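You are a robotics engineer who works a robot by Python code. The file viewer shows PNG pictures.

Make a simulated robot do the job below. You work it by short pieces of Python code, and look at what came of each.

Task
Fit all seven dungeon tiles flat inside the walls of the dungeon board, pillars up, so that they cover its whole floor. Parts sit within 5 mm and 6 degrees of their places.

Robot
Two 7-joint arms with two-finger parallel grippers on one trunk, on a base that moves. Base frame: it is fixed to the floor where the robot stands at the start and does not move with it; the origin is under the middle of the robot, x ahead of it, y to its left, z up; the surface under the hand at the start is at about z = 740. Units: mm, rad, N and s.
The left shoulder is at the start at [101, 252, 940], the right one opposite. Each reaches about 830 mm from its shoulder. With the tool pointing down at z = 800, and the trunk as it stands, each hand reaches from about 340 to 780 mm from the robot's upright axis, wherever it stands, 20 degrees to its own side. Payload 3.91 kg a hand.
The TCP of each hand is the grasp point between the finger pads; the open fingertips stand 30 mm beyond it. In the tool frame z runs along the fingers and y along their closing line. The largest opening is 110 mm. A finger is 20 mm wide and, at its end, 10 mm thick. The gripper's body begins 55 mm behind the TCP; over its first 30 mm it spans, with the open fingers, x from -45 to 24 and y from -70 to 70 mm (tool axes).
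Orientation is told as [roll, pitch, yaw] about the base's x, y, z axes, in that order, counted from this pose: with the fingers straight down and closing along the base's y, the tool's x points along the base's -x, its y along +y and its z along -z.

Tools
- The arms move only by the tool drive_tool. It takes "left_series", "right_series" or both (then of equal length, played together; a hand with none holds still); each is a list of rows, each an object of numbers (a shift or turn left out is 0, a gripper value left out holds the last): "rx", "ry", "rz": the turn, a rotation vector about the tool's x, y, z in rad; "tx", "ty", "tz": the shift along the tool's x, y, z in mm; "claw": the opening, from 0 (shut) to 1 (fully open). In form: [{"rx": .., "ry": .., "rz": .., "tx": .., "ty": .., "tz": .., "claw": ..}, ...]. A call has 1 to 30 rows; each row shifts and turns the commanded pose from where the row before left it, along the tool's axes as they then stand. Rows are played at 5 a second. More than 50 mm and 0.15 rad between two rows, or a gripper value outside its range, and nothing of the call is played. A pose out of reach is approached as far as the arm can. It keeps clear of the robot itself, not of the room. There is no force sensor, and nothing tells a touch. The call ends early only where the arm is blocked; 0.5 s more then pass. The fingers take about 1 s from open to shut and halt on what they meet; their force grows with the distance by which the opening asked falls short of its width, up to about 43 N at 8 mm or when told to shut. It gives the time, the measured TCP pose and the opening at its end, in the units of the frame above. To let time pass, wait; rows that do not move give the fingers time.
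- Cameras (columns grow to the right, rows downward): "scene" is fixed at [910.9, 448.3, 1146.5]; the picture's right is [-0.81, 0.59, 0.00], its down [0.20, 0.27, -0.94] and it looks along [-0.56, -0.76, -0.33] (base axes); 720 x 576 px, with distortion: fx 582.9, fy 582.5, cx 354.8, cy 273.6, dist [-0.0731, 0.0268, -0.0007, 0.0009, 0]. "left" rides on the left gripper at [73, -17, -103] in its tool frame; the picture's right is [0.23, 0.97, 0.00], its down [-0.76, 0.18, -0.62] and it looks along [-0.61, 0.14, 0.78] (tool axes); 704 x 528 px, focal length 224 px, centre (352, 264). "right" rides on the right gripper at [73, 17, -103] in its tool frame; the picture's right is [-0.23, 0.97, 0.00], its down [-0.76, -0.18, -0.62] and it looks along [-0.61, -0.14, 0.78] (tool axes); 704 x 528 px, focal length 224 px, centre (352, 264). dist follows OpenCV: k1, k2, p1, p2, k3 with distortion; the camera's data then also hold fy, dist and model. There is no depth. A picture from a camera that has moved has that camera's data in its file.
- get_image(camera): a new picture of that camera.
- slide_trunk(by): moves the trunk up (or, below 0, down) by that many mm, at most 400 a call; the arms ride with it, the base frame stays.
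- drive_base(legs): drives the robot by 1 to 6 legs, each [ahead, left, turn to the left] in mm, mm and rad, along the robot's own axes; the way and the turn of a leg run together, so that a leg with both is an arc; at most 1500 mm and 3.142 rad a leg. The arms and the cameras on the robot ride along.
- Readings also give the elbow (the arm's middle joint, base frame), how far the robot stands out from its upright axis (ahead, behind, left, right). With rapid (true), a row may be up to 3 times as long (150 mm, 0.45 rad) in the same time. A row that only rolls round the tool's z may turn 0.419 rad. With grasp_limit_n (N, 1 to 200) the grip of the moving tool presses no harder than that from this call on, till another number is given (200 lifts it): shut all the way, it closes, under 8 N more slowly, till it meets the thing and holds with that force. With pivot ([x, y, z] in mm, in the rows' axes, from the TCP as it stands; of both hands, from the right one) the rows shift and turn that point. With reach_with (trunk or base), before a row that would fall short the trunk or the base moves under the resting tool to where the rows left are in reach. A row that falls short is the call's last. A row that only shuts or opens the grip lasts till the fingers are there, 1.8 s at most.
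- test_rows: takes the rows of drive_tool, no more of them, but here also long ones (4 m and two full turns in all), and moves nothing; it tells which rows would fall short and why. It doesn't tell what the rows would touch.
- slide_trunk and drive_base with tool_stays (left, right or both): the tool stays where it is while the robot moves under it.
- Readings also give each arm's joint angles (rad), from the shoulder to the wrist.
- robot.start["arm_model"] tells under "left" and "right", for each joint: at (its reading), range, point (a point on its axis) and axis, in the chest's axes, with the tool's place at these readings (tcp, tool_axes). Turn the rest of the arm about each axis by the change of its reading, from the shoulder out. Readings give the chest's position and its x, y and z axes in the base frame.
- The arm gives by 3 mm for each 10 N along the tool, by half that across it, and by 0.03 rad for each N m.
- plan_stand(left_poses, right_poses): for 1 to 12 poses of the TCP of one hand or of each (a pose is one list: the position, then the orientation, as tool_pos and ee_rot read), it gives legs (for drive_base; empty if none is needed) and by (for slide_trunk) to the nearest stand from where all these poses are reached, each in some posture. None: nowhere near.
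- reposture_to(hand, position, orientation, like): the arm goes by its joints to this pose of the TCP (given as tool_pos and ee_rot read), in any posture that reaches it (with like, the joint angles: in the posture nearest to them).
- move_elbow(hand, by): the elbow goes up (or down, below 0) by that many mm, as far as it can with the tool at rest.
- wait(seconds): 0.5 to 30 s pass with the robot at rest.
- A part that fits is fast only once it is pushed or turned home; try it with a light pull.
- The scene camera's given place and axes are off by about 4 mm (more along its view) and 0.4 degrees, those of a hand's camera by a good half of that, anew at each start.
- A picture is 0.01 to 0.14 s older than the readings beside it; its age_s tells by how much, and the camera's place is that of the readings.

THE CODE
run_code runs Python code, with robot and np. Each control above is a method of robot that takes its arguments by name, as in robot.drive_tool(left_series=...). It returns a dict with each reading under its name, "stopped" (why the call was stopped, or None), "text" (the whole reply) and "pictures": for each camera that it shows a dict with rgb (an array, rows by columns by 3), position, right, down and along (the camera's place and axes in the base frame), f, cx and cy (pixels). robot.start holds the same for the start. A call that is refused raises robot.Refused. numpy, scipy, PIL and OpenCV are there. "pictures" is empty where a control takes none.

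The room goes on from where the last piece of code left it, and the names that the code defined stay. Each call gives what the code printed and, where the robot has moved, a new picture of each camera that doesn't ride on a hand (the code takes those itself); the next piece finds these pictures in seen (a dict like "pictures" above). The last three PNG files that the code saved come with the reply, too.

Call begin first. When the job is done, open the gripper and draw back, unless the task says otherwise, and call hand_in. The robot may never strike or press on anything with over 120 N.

Request:
begin()

```text
The code runs in /workdir/runs/start0.
t: 0.0
left_tool_pos: [428.9, -40.0, 1063.1]
left_ee_rot: [0.0, -0.002, -0.001]
left_width: 110.2
left_joint angles: [2.756, 0.019, -1.204, 1.335, -1.119, 2.011, -1.627]
left_elbow: [386.8, 231.8, 1111.7]
right_tool_pos: [431.2, -444.7, 1023.5]
right_ee_rot: [-0.001, -0.001, 0.0]
right_width: 110.3
right_joint angles: [0.571, 2.122, 0.494, 1.695, 2.178, -1.812, 0.37]
right_elbow: [148.6, -528.3, 1123.4]
trunk travel left (down, up): [-200.0, 314.0]
robot x, y, heading: [-3.0, -1.3, -0.0]
stands out: [483.0, 324.0, 316.0, 605.0]
chest position: [85.1, 0.1, 952.8]
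chest axes: [[0.7774, 0.0, -0.629], [0.0, 1.0, 0.0], [0.629, 0.0, 0.7774]]
at 0 s; pictures: scene
```

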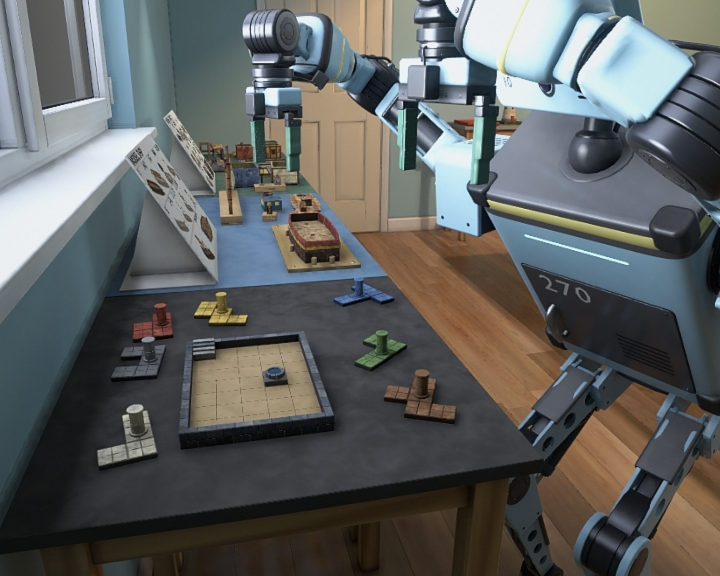

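```python
from PIL import Image
import cv2, json
print(robot.start.keys())
print(robot.start['arm_model'])
for c in ['left','right','scene']:
    r=robot.get_image(camera=c)
    p=r['pictures'][c]
    print({k:v for k,v in p.items() if k!='rgb'})
    im=Image.fromarray(p['rgb'])
    im.resize((im.width*2,im.height*2),Image.LANCZOS).save(c+'.png')
print(r['text'])
```

```text
dict_keys(['stopped', 'text', 't', 'left_tool_pos', 'left_ee_rot', 'left_width', 'left_joint angles', 'left_elbow', 'right_tool_pos', 'right_ee_rot', 'right_width', 'right_joint angles', 'right_elbow', 'trunk travel left (down, up)', 'robot x, y, heading', 'stands out', 'chest position', 'chest axes', 'pictures', 'arm_model'])
{'left': {'at': [2.7564, 0.0185, -1.20498, 1.33605, -1.11893, 2.00992, -1.627], 'range': [[-1.15192, 2.96706], [-0.40143, 2.56563], [-2.56563, 2.56563], [0.03491, 2.51327], [-2.86234, 2.86234], [-2.00713, 2.00713], [-3.00197, 3.00197]], 'point': [[20.0, 182.0, 0.0], [20.0, 252.0, 0.0], [57.5, 253.8, 92.5], [135.3, 230.1, 312.9], [126.0, 148.4, 374.4], [78.2, -40.4, 450.0], [112.9, -40.4, 407.3]], 'axis': [[0.0, -1.0, 0.0], [-0.9267, 0.0, 0.3757], [-0.3756, -0.0185, -0.9266], [0.8679, -0.3576, -0.3447], [0.2287, 0.9038, -0.3618], [0.7756, 0.0555, 0.6287], [-0.6297, -0.0001, 0.7768]], 'slides': [False, False, False, False, False, False, False], 'tcp': [197.9, -40.4, 302.4], 'tool_axes': [[-0.7768, 0.0006, -0.6297], [0.0004, 1.0, 0.0005], [0.6297, 0.0001, -0.7768]]}, 'right': {'at': [0.57072, 2.12162, 0.4941, 1.69419, 2.17765, -1.8113, 0.37001], 'range': [[-1.15192, 2.96706], [-0.40143, 2.56563], [-2.56563, 2.56563], [0.03491, 2.51327], [-2.86234, 2.86234], [-2.00713, 2.00713], [-3.00197, 3.00197]], 'point': [[20.0, -182.0, 0.0], [20.0, -252.0, 0.0], [-8.2, -337.1, 44.0], [-58.4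, -528.1, 171.1], [-10.5, -518.0, 261.4], [105.1, -444.7, 419.2], [139.7, -444.7, 376.5]], 'axis': [[0.0, -1.0, 0.0], [-0.8415, 0.0, -0.5402], [-0.2828, -0.8521, 0.4405], [-0.8043, 0.4609, 0.3751], [0.5535, 0.3512, 0.7552], [0.281, -0.9323, 0.2276], [0.6296, 0.0001, -0.7769]], 'slides': [False, False, False, False, False, False, False], 'tcp': [224.7, -444.7, 271.6], 'tool_axes': [[-0.7769, -0.0001, -0.6296], [-0.0001, 1.0, 0.0], [0.6296, 0.0001, -0.7769]]}}
{'position': array([ 356.6,  -58.4, 1165.8]), 'right': array([-0.2269,  0.9739,  0.    ]), 'down': array([0.7605, 0.1771, 0.6246]), 'along': array([ 0.6083,  0.1417, -0.7809]), 'f': 223.6, 'cx': 352.0, 'cy': 264.0, 'age_s': 0.024}
{'position': array([ 357.5, -427.9, 1126.5]), 'right': array([ 2.263e-01,  9.741e-01, -8.000e-04]), 'down': array([ 0.7609, -0.1763,  0.6246]), 'along': array([ 0.6082, -0.142 , -0.781 ]), 'f': 223.6, 'cx': 352.0, 'cy': 264.0, 'age_s': 0.04}
{'position': array([ 910.9,  448.3, 1146.5]), 'right': array([-0.8067,  0.591 ,  0.    ]), 'down': array([ 0.1972,  0.2692, -0.9427]), 'along': array([-0.5571, -0.7604, -0.3337]), 'f': 582.9, 'cx': 354.8, 'cy': 273.6, 'fy': 582.5, 'dist': array([-0.0731,  0.0268, -0.0007,  0.0009,  0.    ]), 'model': 'radial', 'age_s': 0.107}
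taken
at 0 s; pictures: left.png, right.png, scene.png
```

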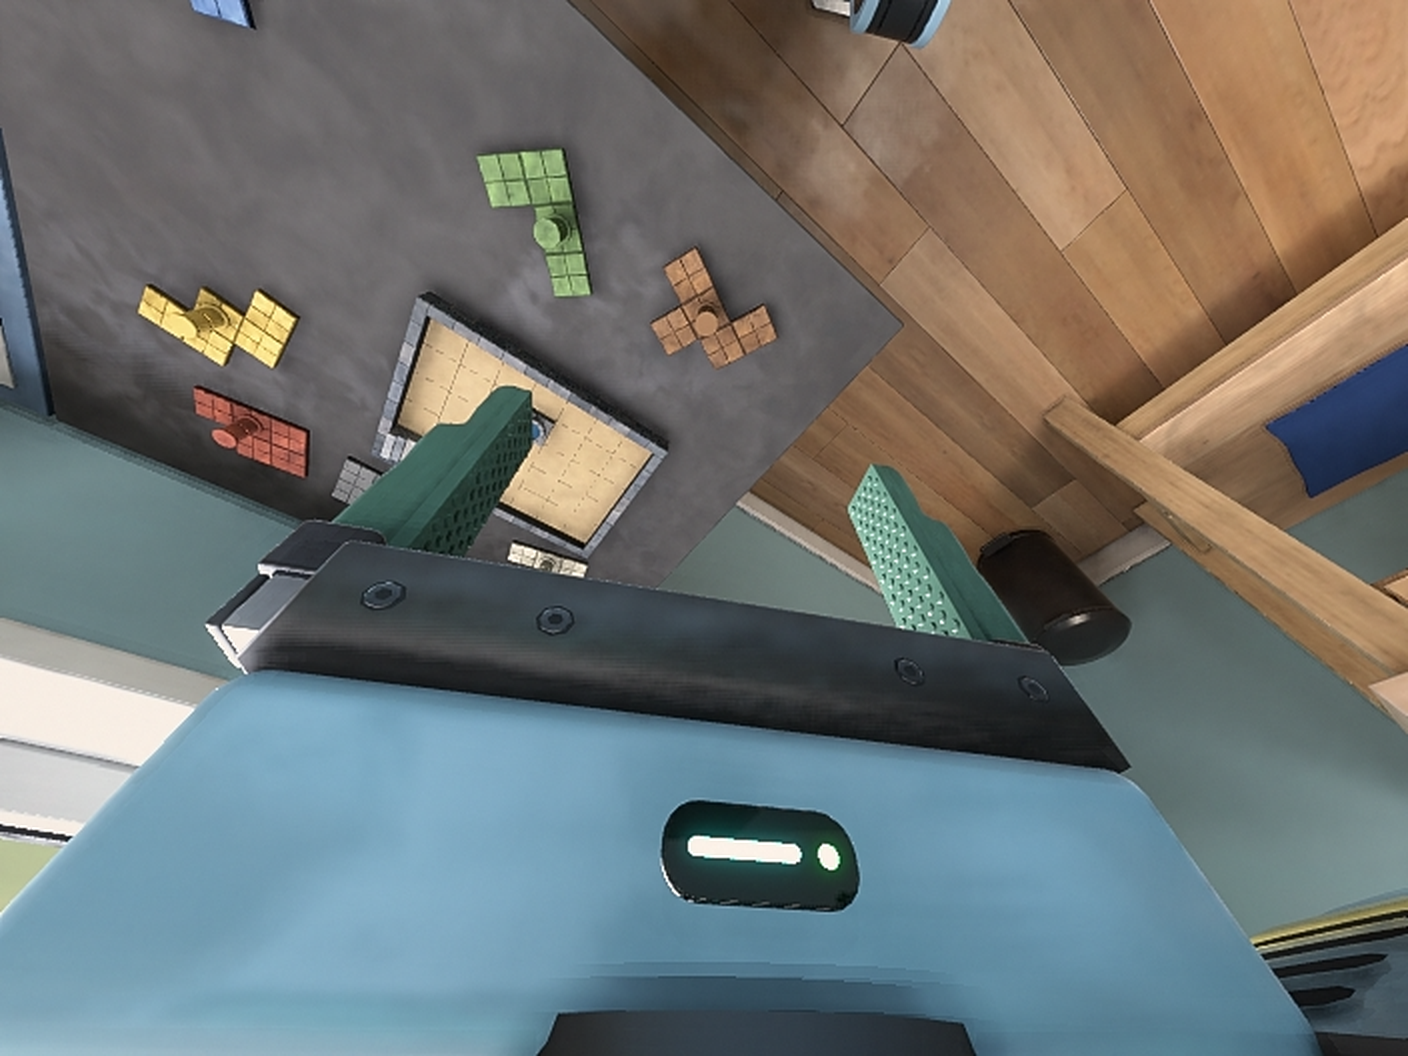

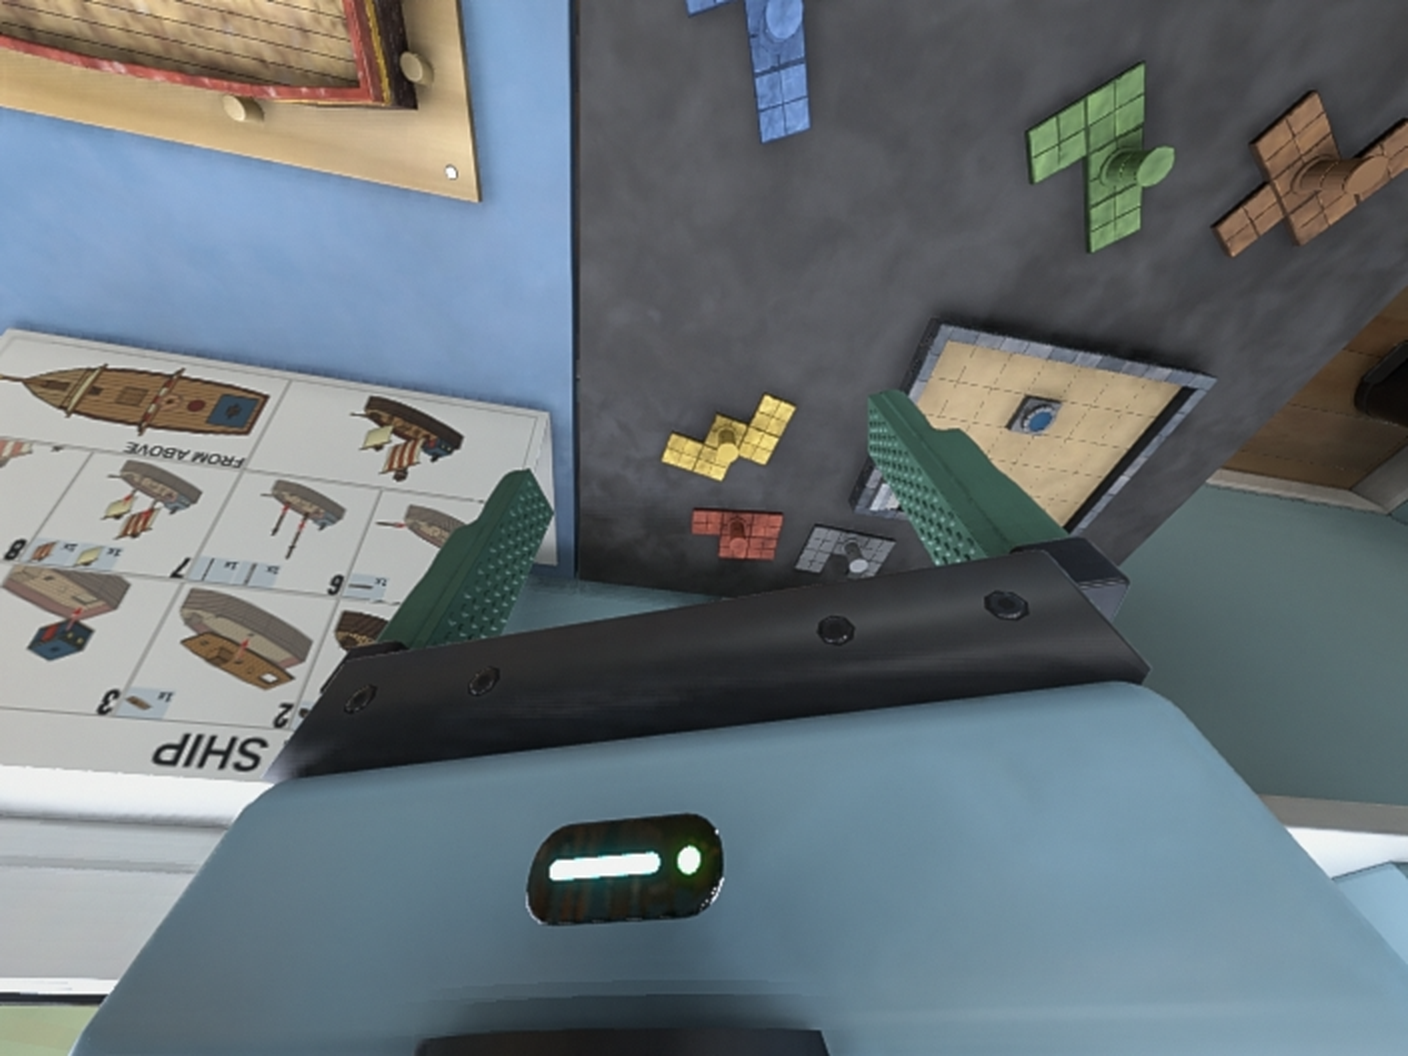

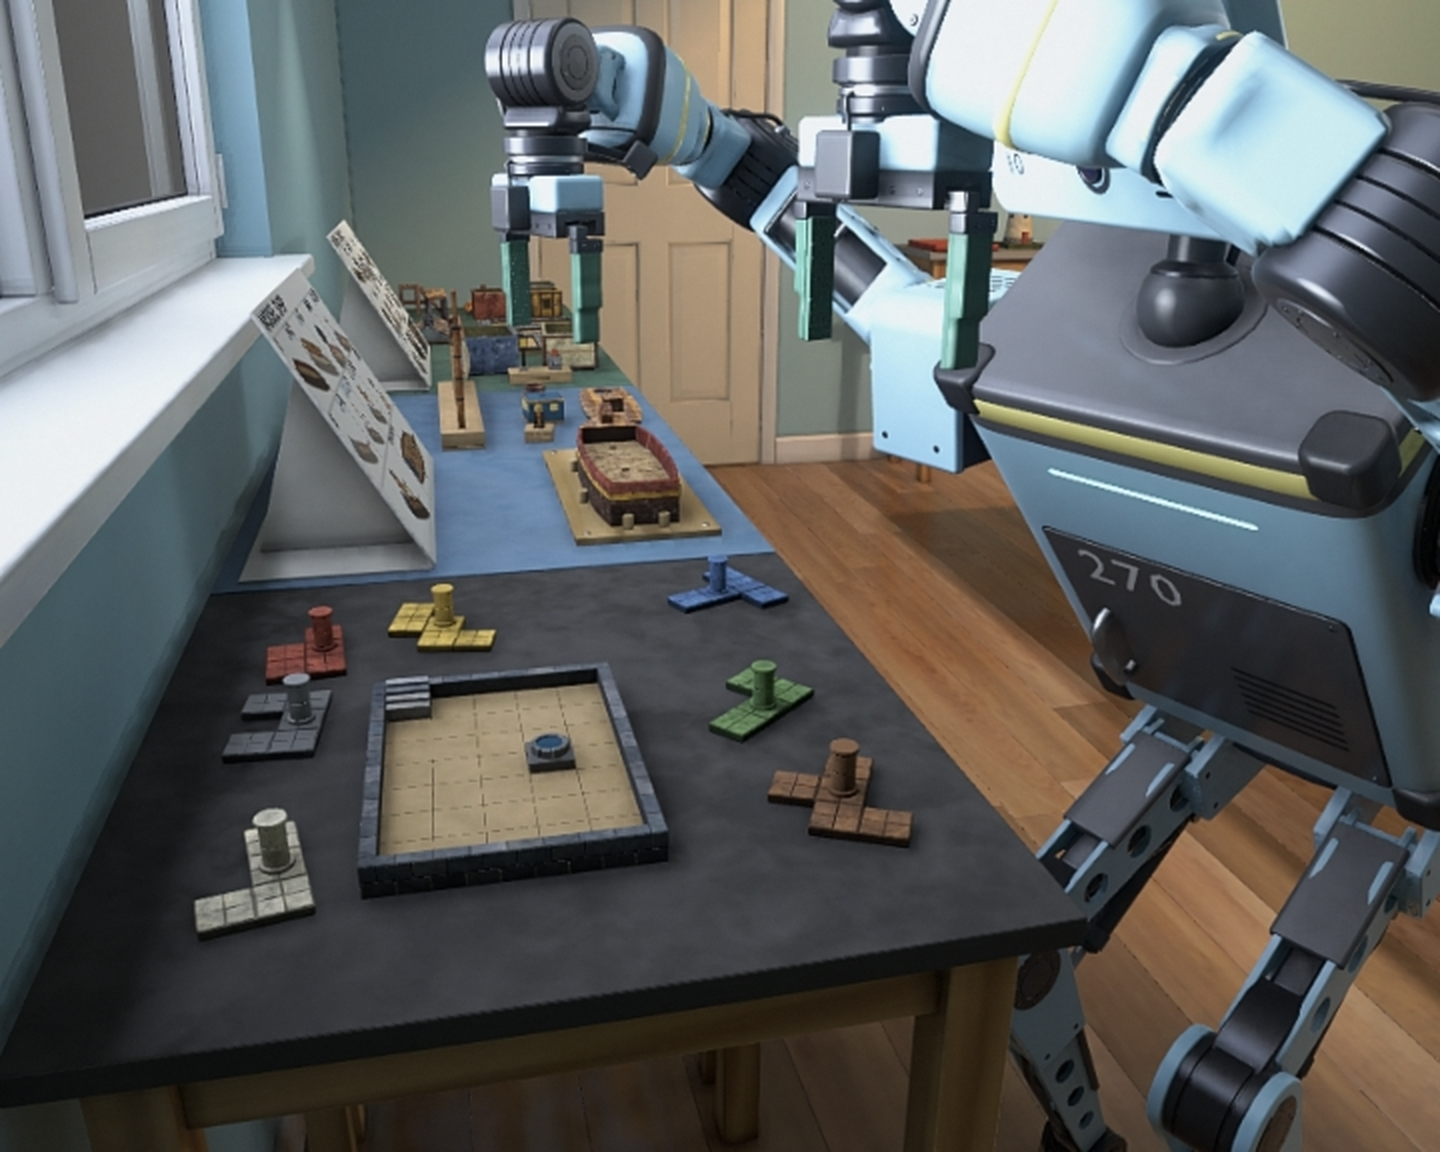

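```python
from scipy.spatial.transform import Rotation as Rot
from PIL import ImageDraw
R0=np.diag([-1.,1.,-1.])
def rpy2R(rpy): return Rot.from_euler('xyz',rpy).as_matrix()@R0
def R2rpy(R): return Rot.from_matrix(R@R0.T).as_euler('xyz')
def proj(p,P):
    P=np.asarray(P,float); d=P-p['position']
    x=d@p['right']; y=d@p['down']; z=d@p['along']
    z=np.where(z<1e-3,1e-3,z)
    x=x/z; y=y/z
    if 'dist' in p and p['dist'] is not None:
        k1,k2,p1,p2,k3=p['dist']; r2=x*x+y*y
        r2c=np.minimum(r2,2.0)
        s=1+k1*r2c+k2*r2c**2+k3*r2c**3
        x,y=x*s+2*p1*x*y+p2*(r2+2*x*x), y*s+p1*(r2+2*y*y)+2*p2*x*y
    return np.stack([p['f']*x+p['cx'],p.get('fy',p['f'])*y+p['cy']],-1)
def ray(p,uv):
    uv=np.asarray(uv,float)
    if 'dist' in p:
        K=np.array([[p['f'],0,p['cx']],[0,p['fy'],p['cy']],[0,0,1]])
        n=cv2.undistortPoints(uv.reshape(-1,1,2),K,np.array(p['dist'])).reshape(uv.shape)
        x,y=n[...,0],n[...,1]
    else:
        x=(uv[...,0]-p['cx'])/p['f']; y=(uv[...,1]-p['cy'])/p['f']
    return x[...,None]*p['right']+y[...,None]*p['down']+p['along']
def onz(p,uv,z):
    d=ray(p,uv); t=(z-p['position'][2])/d[...,2]
    return p['position']+d*t[...,None]
def ortho(p,z,x0,x1,y0,y1,s=2,grid=50):
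    # picture: up = +x, left = +y
    xs=x1-(np.arange(int((x1-x0)*s))+.5)/s; ys=y1-(np.arange(int((y1-y0)*s))+.5)/s
    X,Y=np.meshgrid(xs,ys,indexing='ij')
    uv=proj(p,np.stack([X,Y,np.full_like(X,z)],-1)).astype(np.float32)
    o=cv2.remap(p['rgb'],uv[...,0],uv[...,1],cv2.INTER_CUBIC)
    im=Image.fromarray(o)
    if grid:
        d=ImageDraw.Draw(im)
        for x in range(int(np.ceil(x0/grid)*grid),int(x1),grid):
            for y in range(int(np.ceil(y0/grid)*grid),int(y1),grid):
                u,v=(y1-y)*s,(x1-x)*s
                d.line([u-4,v,u+4,v],fill=(255,0,255)); d.line([u,v-4,u,v+4],fill=(255,0,255))
            d.text((2,(x1-x)*s),str(x),fill=(255,255,0))
        for y in range(int(np.ceil(y0/grid)*grid),int(y1),grid):
            d.text(((y1-y)*s,2),str(y),fill=(255,255,0))
    return im
def pic(c): return robot.get_image(camera=c)['pictures'][c]
P0={c:pic(c) for c in ['left','right','scene']}
for c in P0: ortho(P0[c],746,200,950,-600,250,s=1.5).save('o_'+c+'.png')
```

```text
at 0 s; pictures: o_left.png, o_right.png, o_scene.png
```

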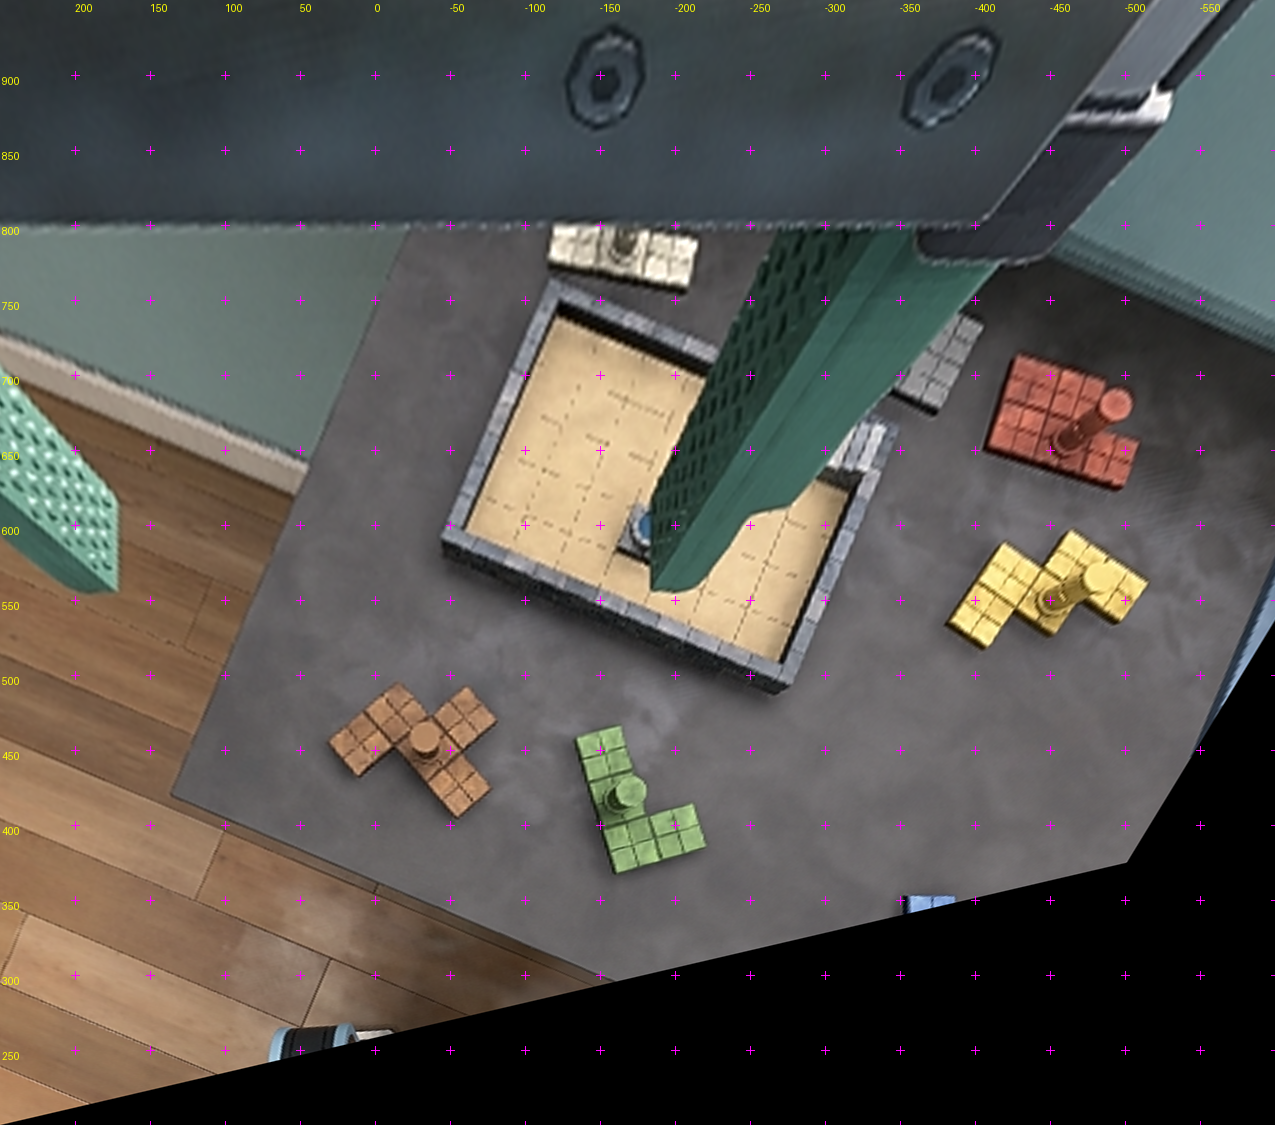

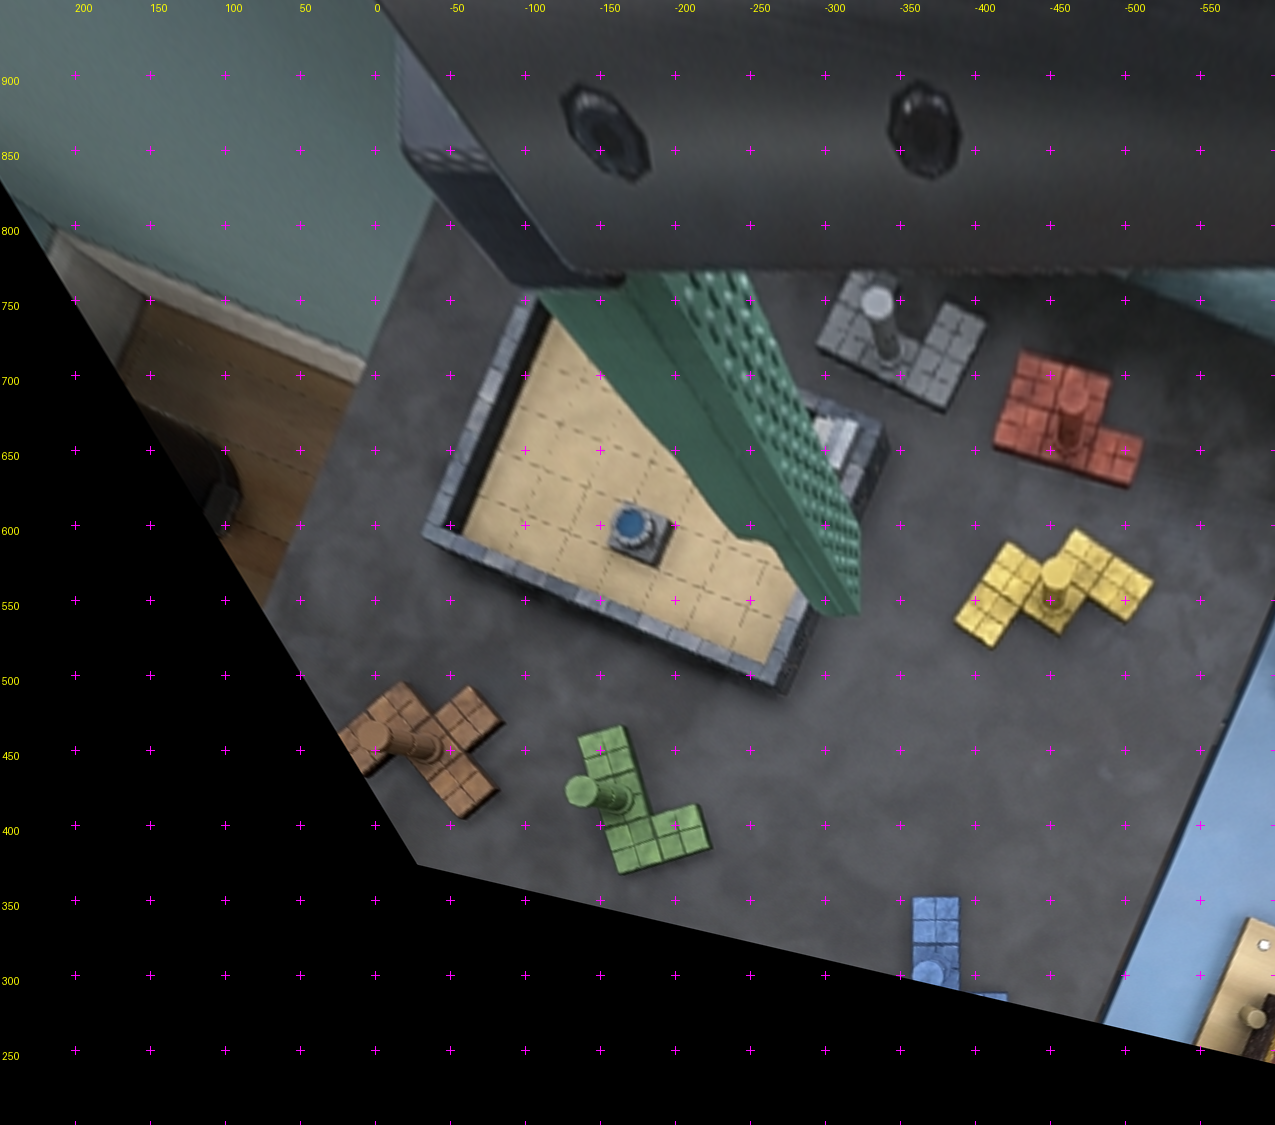

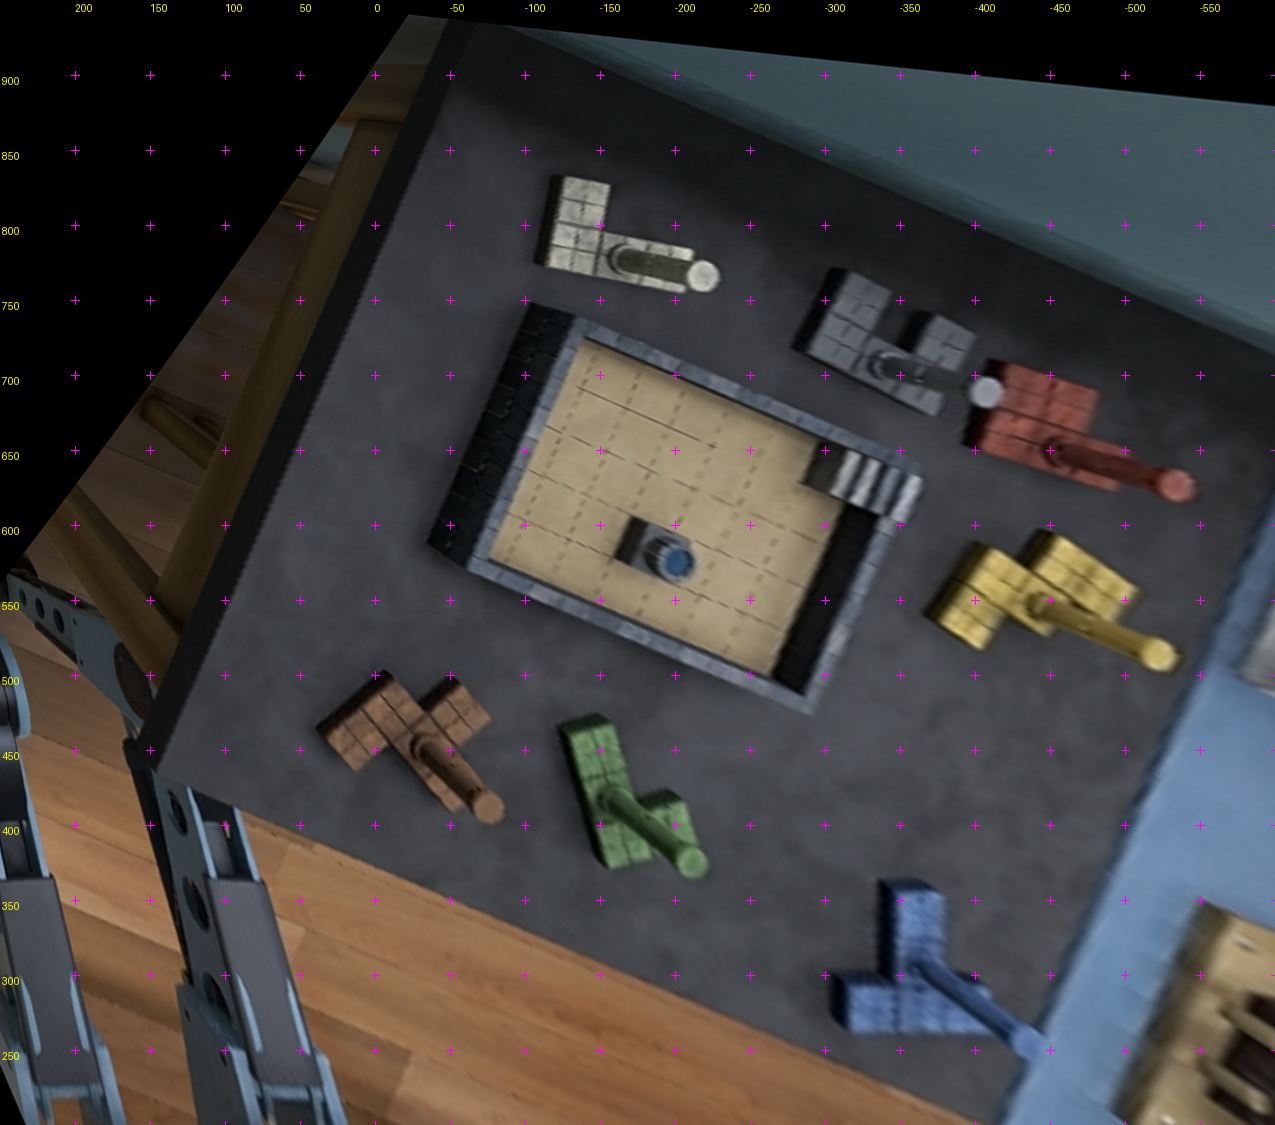

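```python
SH={'white':[(-1,0),(0,0),(1,0),(-1,1)],
'grey':[(-1,0),(0,0),(1,0),(-1,1),(1,1)],
'red':[(-1,0),(0,0),(1,0),(-1,1),(0,1)],
'yellow':[(-1,-1),(-1,0),(0,0),(0,1),(1,1)],
'green':[(0,-1),(0,0),(0,1),(1,-1)],
'brown':[(0,0),(1,0),(0,1),(0,-1),(-1,1)],
'blue':[(0,1),(0,0),(0,-1),(-1,-1),(1,-1)]}
def rotc(c,k):
    for _ in range(k%4): c=[(-y,x) for x,y in c]
    return c
free={(i,j) for i in range(7) for j in range(5)}-{(6,4),(3,1)}
sols=[]
def solve(fr,left,acc):
    if not left: sols.append(dict(acc)); return
    c=min(fr)
    for n in left:
        for k in range(4):
            cs=rotc(SH[n],k); m=min(cs); o=(c[0]-m[0],c[1]-m[1])
            pl={(x+o[0],y+o[1]) for x,y in cs}
            if pl<=fr: solve(fr-pl,[l for l in left if l!=n],acc+[(n,(o,k))])
solve(free,list(SH),[])
for s in sols:
    g=[['. ']*7 for _ in range(5)]
    for n,(o,k) in s.items():
        for x,y in rotc(SH[n],k): g[y+o[1]][x+o[0]]={'white':'w','grey':'u','red':'r','yellow':'y','green':'g','brown':'f','blue':'t'}[n]+('*' if (x,y)==(0,0) else ' ')
    print(s); print('\n'.join(' '.join(r) for r in g[::-1]))
pts={'brown':(455,-35),'green':(420,-160),'blue':(305,-370),'yellow':(553,-450),'red':(660,-462),'grey':(712,-342),'white':(777,-165),'b':(625,-190)}
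for n,(x,y) in pts.items():
    print(n, robot.plan_stand(right_poses=[[x,y,790,0,0,0],[x,y,900,0,0,0]])['text'])
print(robot.plan_stand(right_poses=[[x,y,790,0,0,0] for x,y in pts.values()]))
```

```text
{'red': ((1, 0), 0), 'grey': ((0, 3), 3), 'green': ((2, 2), 2), 'blue': ((3, 3), 2), 'yellow': ((4, 1), 2), 'brown': ((5, 3), 1), 'white': ((6, 1), 1)}
u  u  t  t  t  f  . 
u* g  g  t* f  f* f 
u  u  g* t  f  y  w 
r  r  g  .  y* y  w*
r  r* r  y  y  w  w 
brown legs: []
by: 100.0
green legs: []
by: 0.0
blue legs: []
by: -100.0
yellow legs: []
by: 0.0
red legs: [[150.0, -75.0, 0.0]]
by: 0.0
grey legs: [[150.0, -75.0, 0.0]]
by: 0.0
white legs: [[75.0, 0.0, 0.0], [0.0, 0.0, 0.524]]
by: 0.0
b legs: [[75.0, 0.0, 0.0]]
by: 0.0
{'stopped': None, 'text': 'legs: [[75.0, 75.0, 0.0]]\nby: -100.0', 'legs': [[75.0, 75.0, 0.0]], 'by': -100.0, 'pictures': {}}
at 0 s; pictures: scene
```

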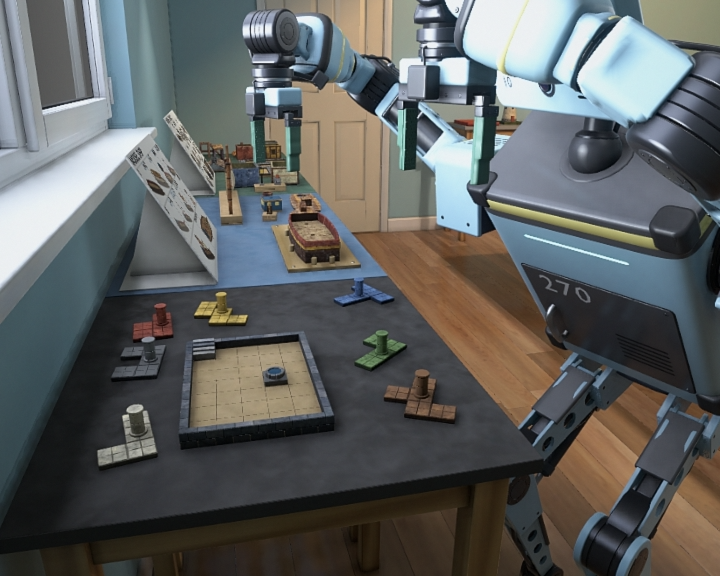

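```python
SOL=sols[0]
ST={'r':robot.start}
def upd(r):
    if 'right_tool_pos' in r: ST['r']=r
    return r
def pose(h):
    r=ST['r']; return np.array(r[h+'_tool_pos'],float), rpy2R(r[h+'_ee_rot'])
def yawR(yaw,pitch=0,roll=0): return rpy2R([roll,pitch,yaw])
def mkrows(p,R,p1,R1,step=30,astep=0.12,claw=None,n=None,rv=None):
    p1=np.array(p1,float)
    if rv is None: rv=Rot.from_matrix(R.T@R1).as_rotvec()
    if n is None: n=max(1,int(np.ceil(np.linalg.norm(p1-p)/step)),int(np.ceil(np.linalg.norm(rv)/astep)))
    rows=[]; Rc=R.copy(); dR=Rot.from_rotvec(rv/n).as_matrix()
    for i in range(n):
        t=Rc.T@((p1-p)/n)
        row=dict(tx=t[0],ty=t[1],tz=t[2],rx=rv[0]/n,ry=rv[1]/n,rz=rv[2]/n)
        row={k:float(v) for k,v in row.items()}
        if claw is not None: row['claw']=float(claw)
        rows.append(row); Rc=Rc@dR
    return rows
def show(r=None,hs=('left','right')):
    r=r or ST['r']
    for h in hs: print(h,r[h+'_tool_pos'],r[h+'_ee_rot'],'w',r[h+'_width'],'q',r[h+'_joint angles'],'el',r[h+'_elbow'])
    print('t',r['t'],'stopped',r['stopped'],'chest',r['chest position'],'base',r['robot x, y, heading'])
p,R=pose('left')
rows=mkrows(p,R,[380,300,1063],yawR(0))
print(robot.test_rows(left_series=rows)['text'])
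r=upd(robot.drive_tool(left_series=rows)); show(); print(r['text']); print(r['pictures'].keys())
```

```text
left hand would fall short: row 4, 5, 6, 7, 8, 9, 10, 11, 12 (row 4: the arm would meet the robot's body; short by 5.0 mm and 0.0 rad; another posture of the arm reaches the last pose; with reach_with the robot looks for a place from which the rows are in reach)
left [414.2, 68.7, 1063.6] [-0.002, -0.002, -0.002] w 110.2 q [2.763, 0.351, -1.211, 1.655, -0.991, 2.007, -1.616] el [376.8, 340.6, 1109.6]
right [430.9, -444.9, 1023.7] [-0.001, -0.001, 0.0] w 110.3 q [0.571, 2.121, 0.494, 1.695, 2.176, -1.81, 0.37] el [148.6, -528.3, 1123.4]
t 1.3 stopped None chest [84.8, 0.0, 953.2] base [-3.0, -1.3, -0.0]
t: 1.3
left_tool_pos: [414.2, 68.7, 1063.6]
left_ee_rot: [-0.002, -0.002, -0.002]
left_width: 110.2
left_joint angles: [2.763, 0.351, -1.211, 1.655, -0.991, 2.007, -1.616]
left_elbow: [376.8, 340.6, 1109.6]
left hand out of reach, approached as far as the arm can: row 4 (row 4: the arm would meet the robot's body; short by 4.0 mm and 0.0 rad)
right_tool_pos: [430.9, -444.9, 1023.7]
right_ee_rot: [-0.001, -0.001, 0.0]
right_width: 110.3
right_joint angles: [0.571, 2.121, 0.494, 1.695, 2.176, -1.81, 0.37]
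right_elbow: [148.6, -528.3, 1123.4]
left joints allow a turn about the tool's z of: [0.0, -4.712]
trunk travel left (down, up): [-200.0, 314.0]
robot x, y, heading: [-3.0, -1.3, -0.0]
stands out: [479.0, 324.0, 411.0, 605.0]
chest position: [84.8, 0.0, 953.2]
chest axes: [[0.7778, 0.0, -0.6285], [0.0001, 1.0, 0.0001], [0.6285, -0.0002, 0.7778]]
dict_keys([])
at 1 s; pictures: scene
```

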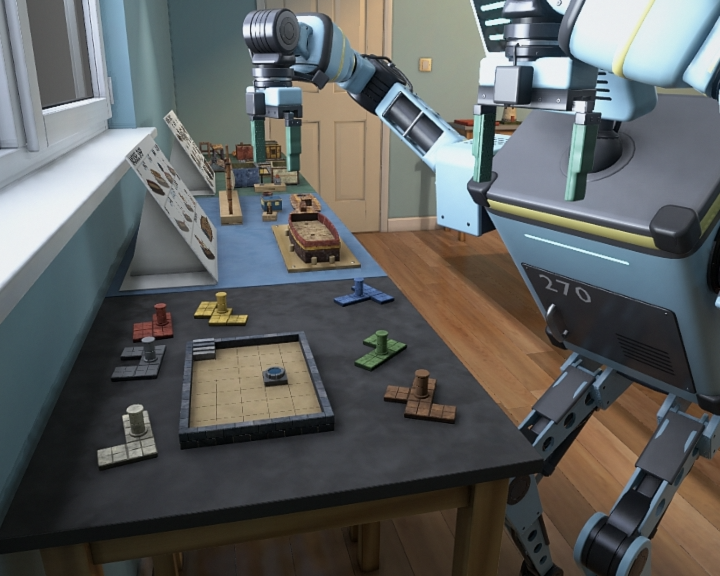

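```python
p,R=pose('left')
for tgt in ([470,300,1000],[500,320,1030],[450,350,960],[520,300,1000]):
    rows=mkrows(p,R,tgt,yawR(0))
    t=robot.test_rows(left_series=rows); print(tgt,t)
```

```text
[470, 300, 1000] {'stopped': None, 'text': "left hand would fall short: row 1, 2, 3, 4, 5, 6, 7, 8, 9 (row 1: the arm would meet the robot's body; short by 26.0 mm and 0.0 rad; another posture of the arm reaches the last pose; with reach_with the robot looks for a place from which the rows are in reach)", 'left hand would fall short': "row 1, 2, 3, 4, 5, 6, 7, 8, 9 (row 1: the arm would meet the robot's body; short by 26.0 mm and 0.0 rad; another posture of the arm reaches the last pose; with reach_with the robot looks for a place from which the rows are in reach)", 'pictures': {}}
[500, 320, 1030] {'stopped': None, 'text': "left hand would fall short: row 1, 2, 3 (row 1: the arm would meet the robot's body; short by 23.0 mm and 0.0 rad; another posture of the arm reaches the last pose; with reach_with the robot looks for a place from which the rows are in reach)", 'left hand would fall short': "row 1, 2, 3 (row 1: the arm would meet the robot's body; short by 23.0 mm and 0.0 rad; another posture of the arm reaches the last pose; with reach_with the robot looks for a place from which the rows are in reach)", 'pictures': {}}
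[450, 350, 960] {'stopped': None, 'text': "left hand would fall short: row 1, 2, 3, 4, 5, 6, 7, 8, 9, 10, 11 (row 1: the arm would meet the robot's body; short by 27.0 mm and 0.0 rad; another posture of the arm reaches the last pose; with reach_with the robot looks for a place from which the rows are in reach)", 'left hand would fall short': "row 1, 2, 3, 4, 5, 6, 7, 8, 9, 10, 11 (row 1: the arm would meet the robot's body; short by 27.0 mm and 0.0 rad; another posture of the arm reaches the last pose; with reach_with the robot looks for a place from which the rows are in reach)", 'pictures': {}}
[520, 300, 1000] {'stopped': None, 'text': 'every row is in reach', 'every row is in reach': '', 'pictures': {}}
at 1 s; pictures: scene
```

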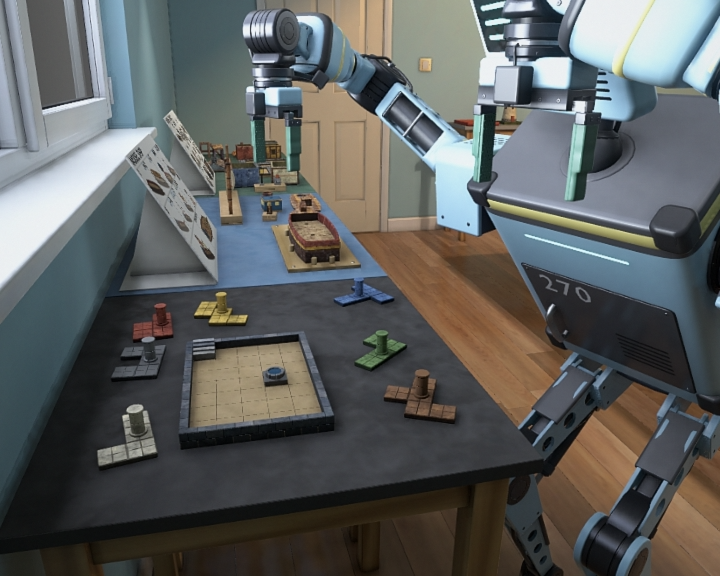

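```python
rows=mkrows(p,R,[520,300,1000],yawR(0))
r=upd(robot.drive_tool(left_series=rows)); show()
AM=robot.start['arm_model']
def fk(h,q,r=None,full=False):
    r=r or ST['r']; m=AM[h]
    Rt=np.eye(3); t=np.zeros(3); pts=[];axs=[]
    for i in range(7):
        a=np.array(m['axis'][i]); a/=np.linalg.norm(a); pt=np.array(m['point'][i])
        pts.append(Rt@pt+t); axs.append(Rt@a)
        Ri=Rot.from_rotvec(a*(q[i]-m['at'][i])).as_matrix()
        t=t+Rt@(pt-Ri@pt); Rt=Rt@Ri
    C=np.array(r['chest axes']).T; c=np.array(r['chest position'])
    P=C@(Rt@np.array(m['tcp'])+t)+c; Rr=C@Rt@np.array(m['tool_axes']).T
    if full: return P,Rr,[C@x+c for x in pts],[C@x for x in axs]
    return P,Rr
for h in ('left','right'):
    P_,R_=fk(h,ST['r'][h+'_joint angles']); print(P_,R2rpy(R_))
print(r['text'])
# window sill and wall from the scene + right camera
pl=pic('left'); Image.fromarray(pl['rgb']).resize((1408,1056),Image.LANCZOS).save('l.png')
```

```text
left [518.3, 300.8, 999.4] [-0.002, -0.001, -0.002] w 110.2 q [2.684, 0.86, -1.429, 1.606, -1.241, 2.019, -2.3] el [316.0, 486.9, 1046.2]
right [431.1, -444.9, 1023.5] [-0.001, 0.0, 0.0] w 110.3 q [0.567, 2.119, 0.492, 1.698, 2.175, -1.806, 0.372] el [148.7, -529.9, 1123.9]
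t 3.6 stopped None chest [85.6, 0.7, 955.4] base [-3.0, -1.3, -0.0]
[519.23274469 300.78121669 999.9193205 ] [-0.00159692  0.00010737 -0.0013108 ]
[ 431.84121867 -444.06135666 1023.00614307] [ 0.00069856 -0.00159077 -0.00089599]
t: 3.6
left_tool_pos: [518.3, 300.8, 999.4]
left_ee_rot: [-0.002, -0.001, -0.002]
left_width: 110.2
left_joint angles: [2.684, 0.86, -1.429, 1.606, -1.241, 2.019, -2.3]
left_elbow: [316.0, 486.9, 1046.2]
right_tool_pos: [431.1, -444.9, 1023.5]
right_ee_rot: [-0.001, 0.0, 0.0]
right_width: 110.3
right_joint angles: [0.567, 2.119, 0.492, 1.698, 2.175, -1.806, 0.372]
right_elbow: [148.7, -529.9, 1123.9]
left joints allow a turn about the tool's z of: [0.698, -5.236]
trunk travel left (down, up): [-200.0, 314.0]
robot x, y, heading: [-3.0, -1.3, -0.0]
stands out: [572.0, 324.0, 556.0, 605.0]
chest position: [85.6, 0.7, 955.4]
chest axes: [[0.7788, 0.0, -0.6273], [0.0, 1.0, 0.0001], [0.6273, -0.0001, 0.7788]]
at 4 s; pictures: scene, l.png
```

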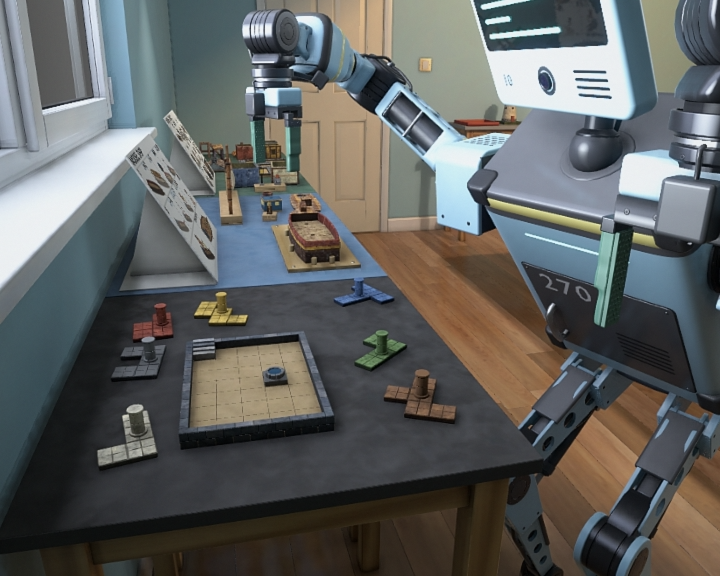

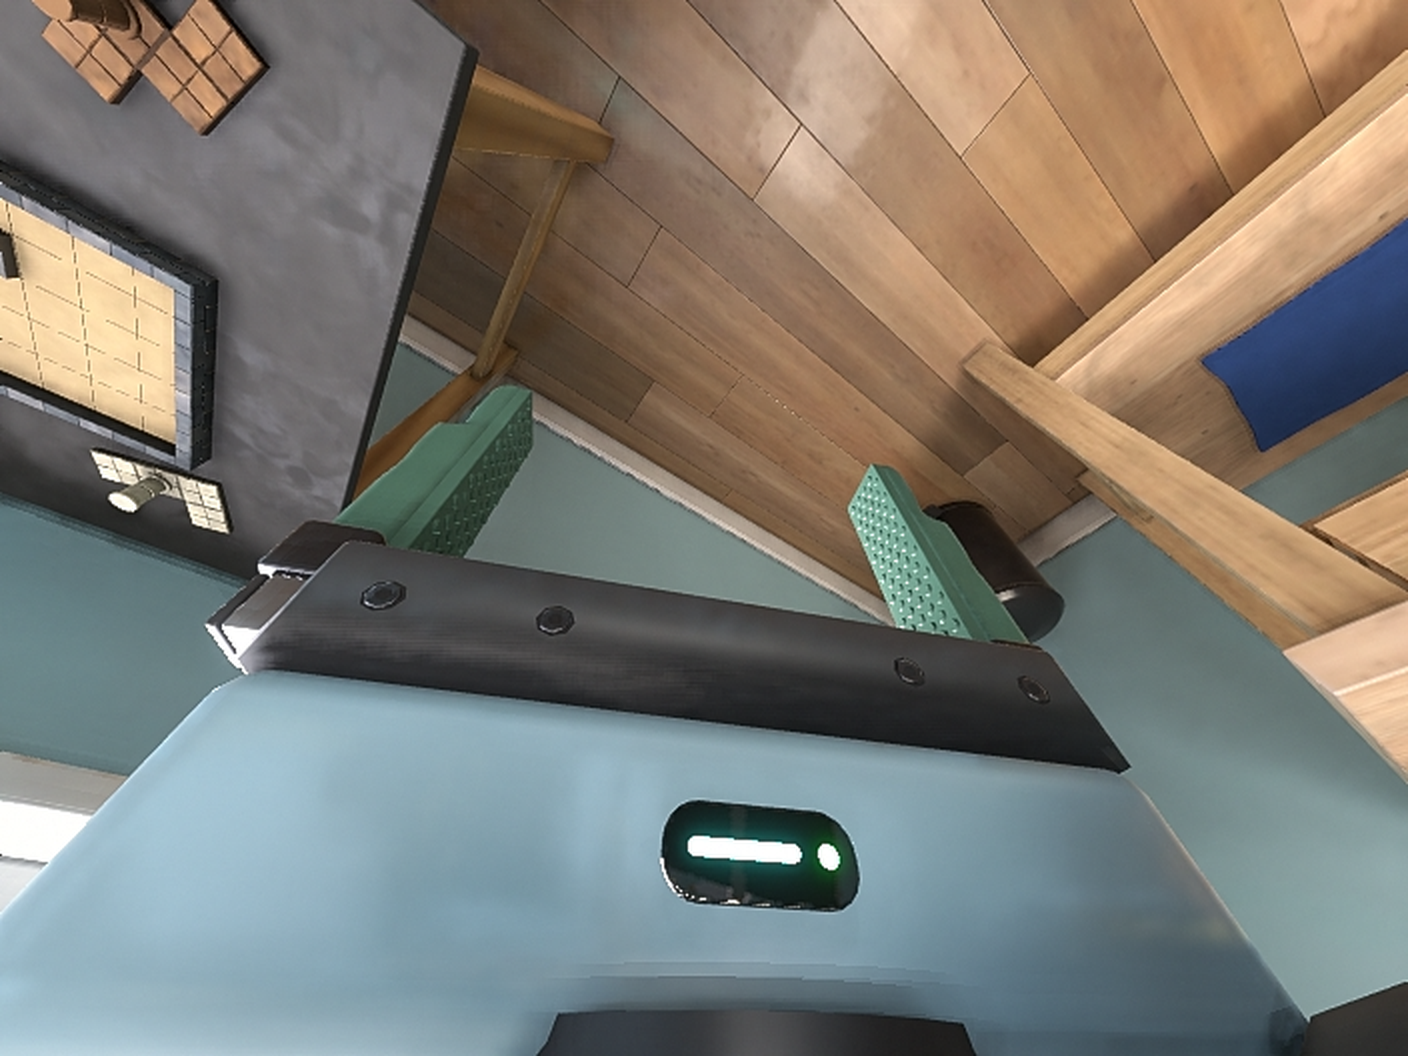

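```python
th=np.radians(-22.5); nrm=np.array([np.cos(th),np.sin(th),0]); 
def line2(p,uv):
    d=ray(p,np.array(uv,float)); return np.array([p['position']@nrm,p['position'][2]]),np.array([d@nrm,d[2]])
def isect(a,b):
    t=np.linalg.solve(np.array([a[1],-b[1]]).T,b[0]-a[0]); return a[0]+t[0]*a[1]
print('sill lower edge',isect(line2(P0['scene'],(0,322)),line2(P0['right'],(50,410))),isect(line2(P0['scene'],(0,322)),line2(P0['left'],(0,310))))
print('wall/table',onz(P0['scene'],(50,420),740)@nrm,'edge',onz(P0['scene'],(470,370),740)@nrm)
print('bed post',onz(pl,(485,182),0),'table leg',onz(pl,(305,75),0))
def test(h,rows):
    return robot.test_rows(**{h+'_series':rows})['text']
def go(p1,R1=None,claw=None,h='right',step=30,astep=0.12,n=None,chk=True,rv=None,**kw):
    p,R=pose(h)
    if R1 is None: R1=R
    rows=mkrows(p,R,p1,R1,step,astep,claw,n,rv)
    for i in range(0,len(rows),30):
        ch=rows[i:i+30]
        if chk:
            t=test(h,ch)
            if 'every row' not in t: print('NOT MOVED:',t); return None
        r=upd(robot.drive_tool(**{h+'_series':ch},**kw))
        if r['stopped'] or 'out of reach' in r['text']: print('STOP',r['text']); return r
    return r
go([590,-200,900],yawR(0)); show(hs=['right'])
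VIEWS=[]
def snap(c='right',keep=True):
    r=robot.get_image(camera=c); p=r['pictures'][c]; p['rd']={k:v for k,v in ST['r'].items() if k not in('pictures','text')}
    if keep: VIEWS.append(p)
    return p
def save(p,name='a.png',s=2): Image.fromarray(p['rgb']).resize((p['rgb'].shape[1]*s,p['rgb'].shape[0]*s),Image.LANCZOS).save(name)
v=snap(); save(v)
```

```text
sill lower edge [ 757.89432066 1053.25528334] [848.04331492 957.61333031]
wall/table 893.7491035362624 edge 335.70764157542607
bed post [655.27229184 997.31604862   0.        ] table leg [453.92525654 103.36131563   0.        ]
right [589.4, -199.7, 901.3] [-0.001, 0.0, 0.0] w 110.3 q [-0.396, 2.564, 1.258, 1.478, 1.981, -1.587, 0.84] el [366.3, -410.2, 1075.8]
t 6.3 stopped None chest [85.8, 0.7, 954.9] base [-3.0, -1.3, -0.0]
at 6 s; pictures: scene, a.png
```

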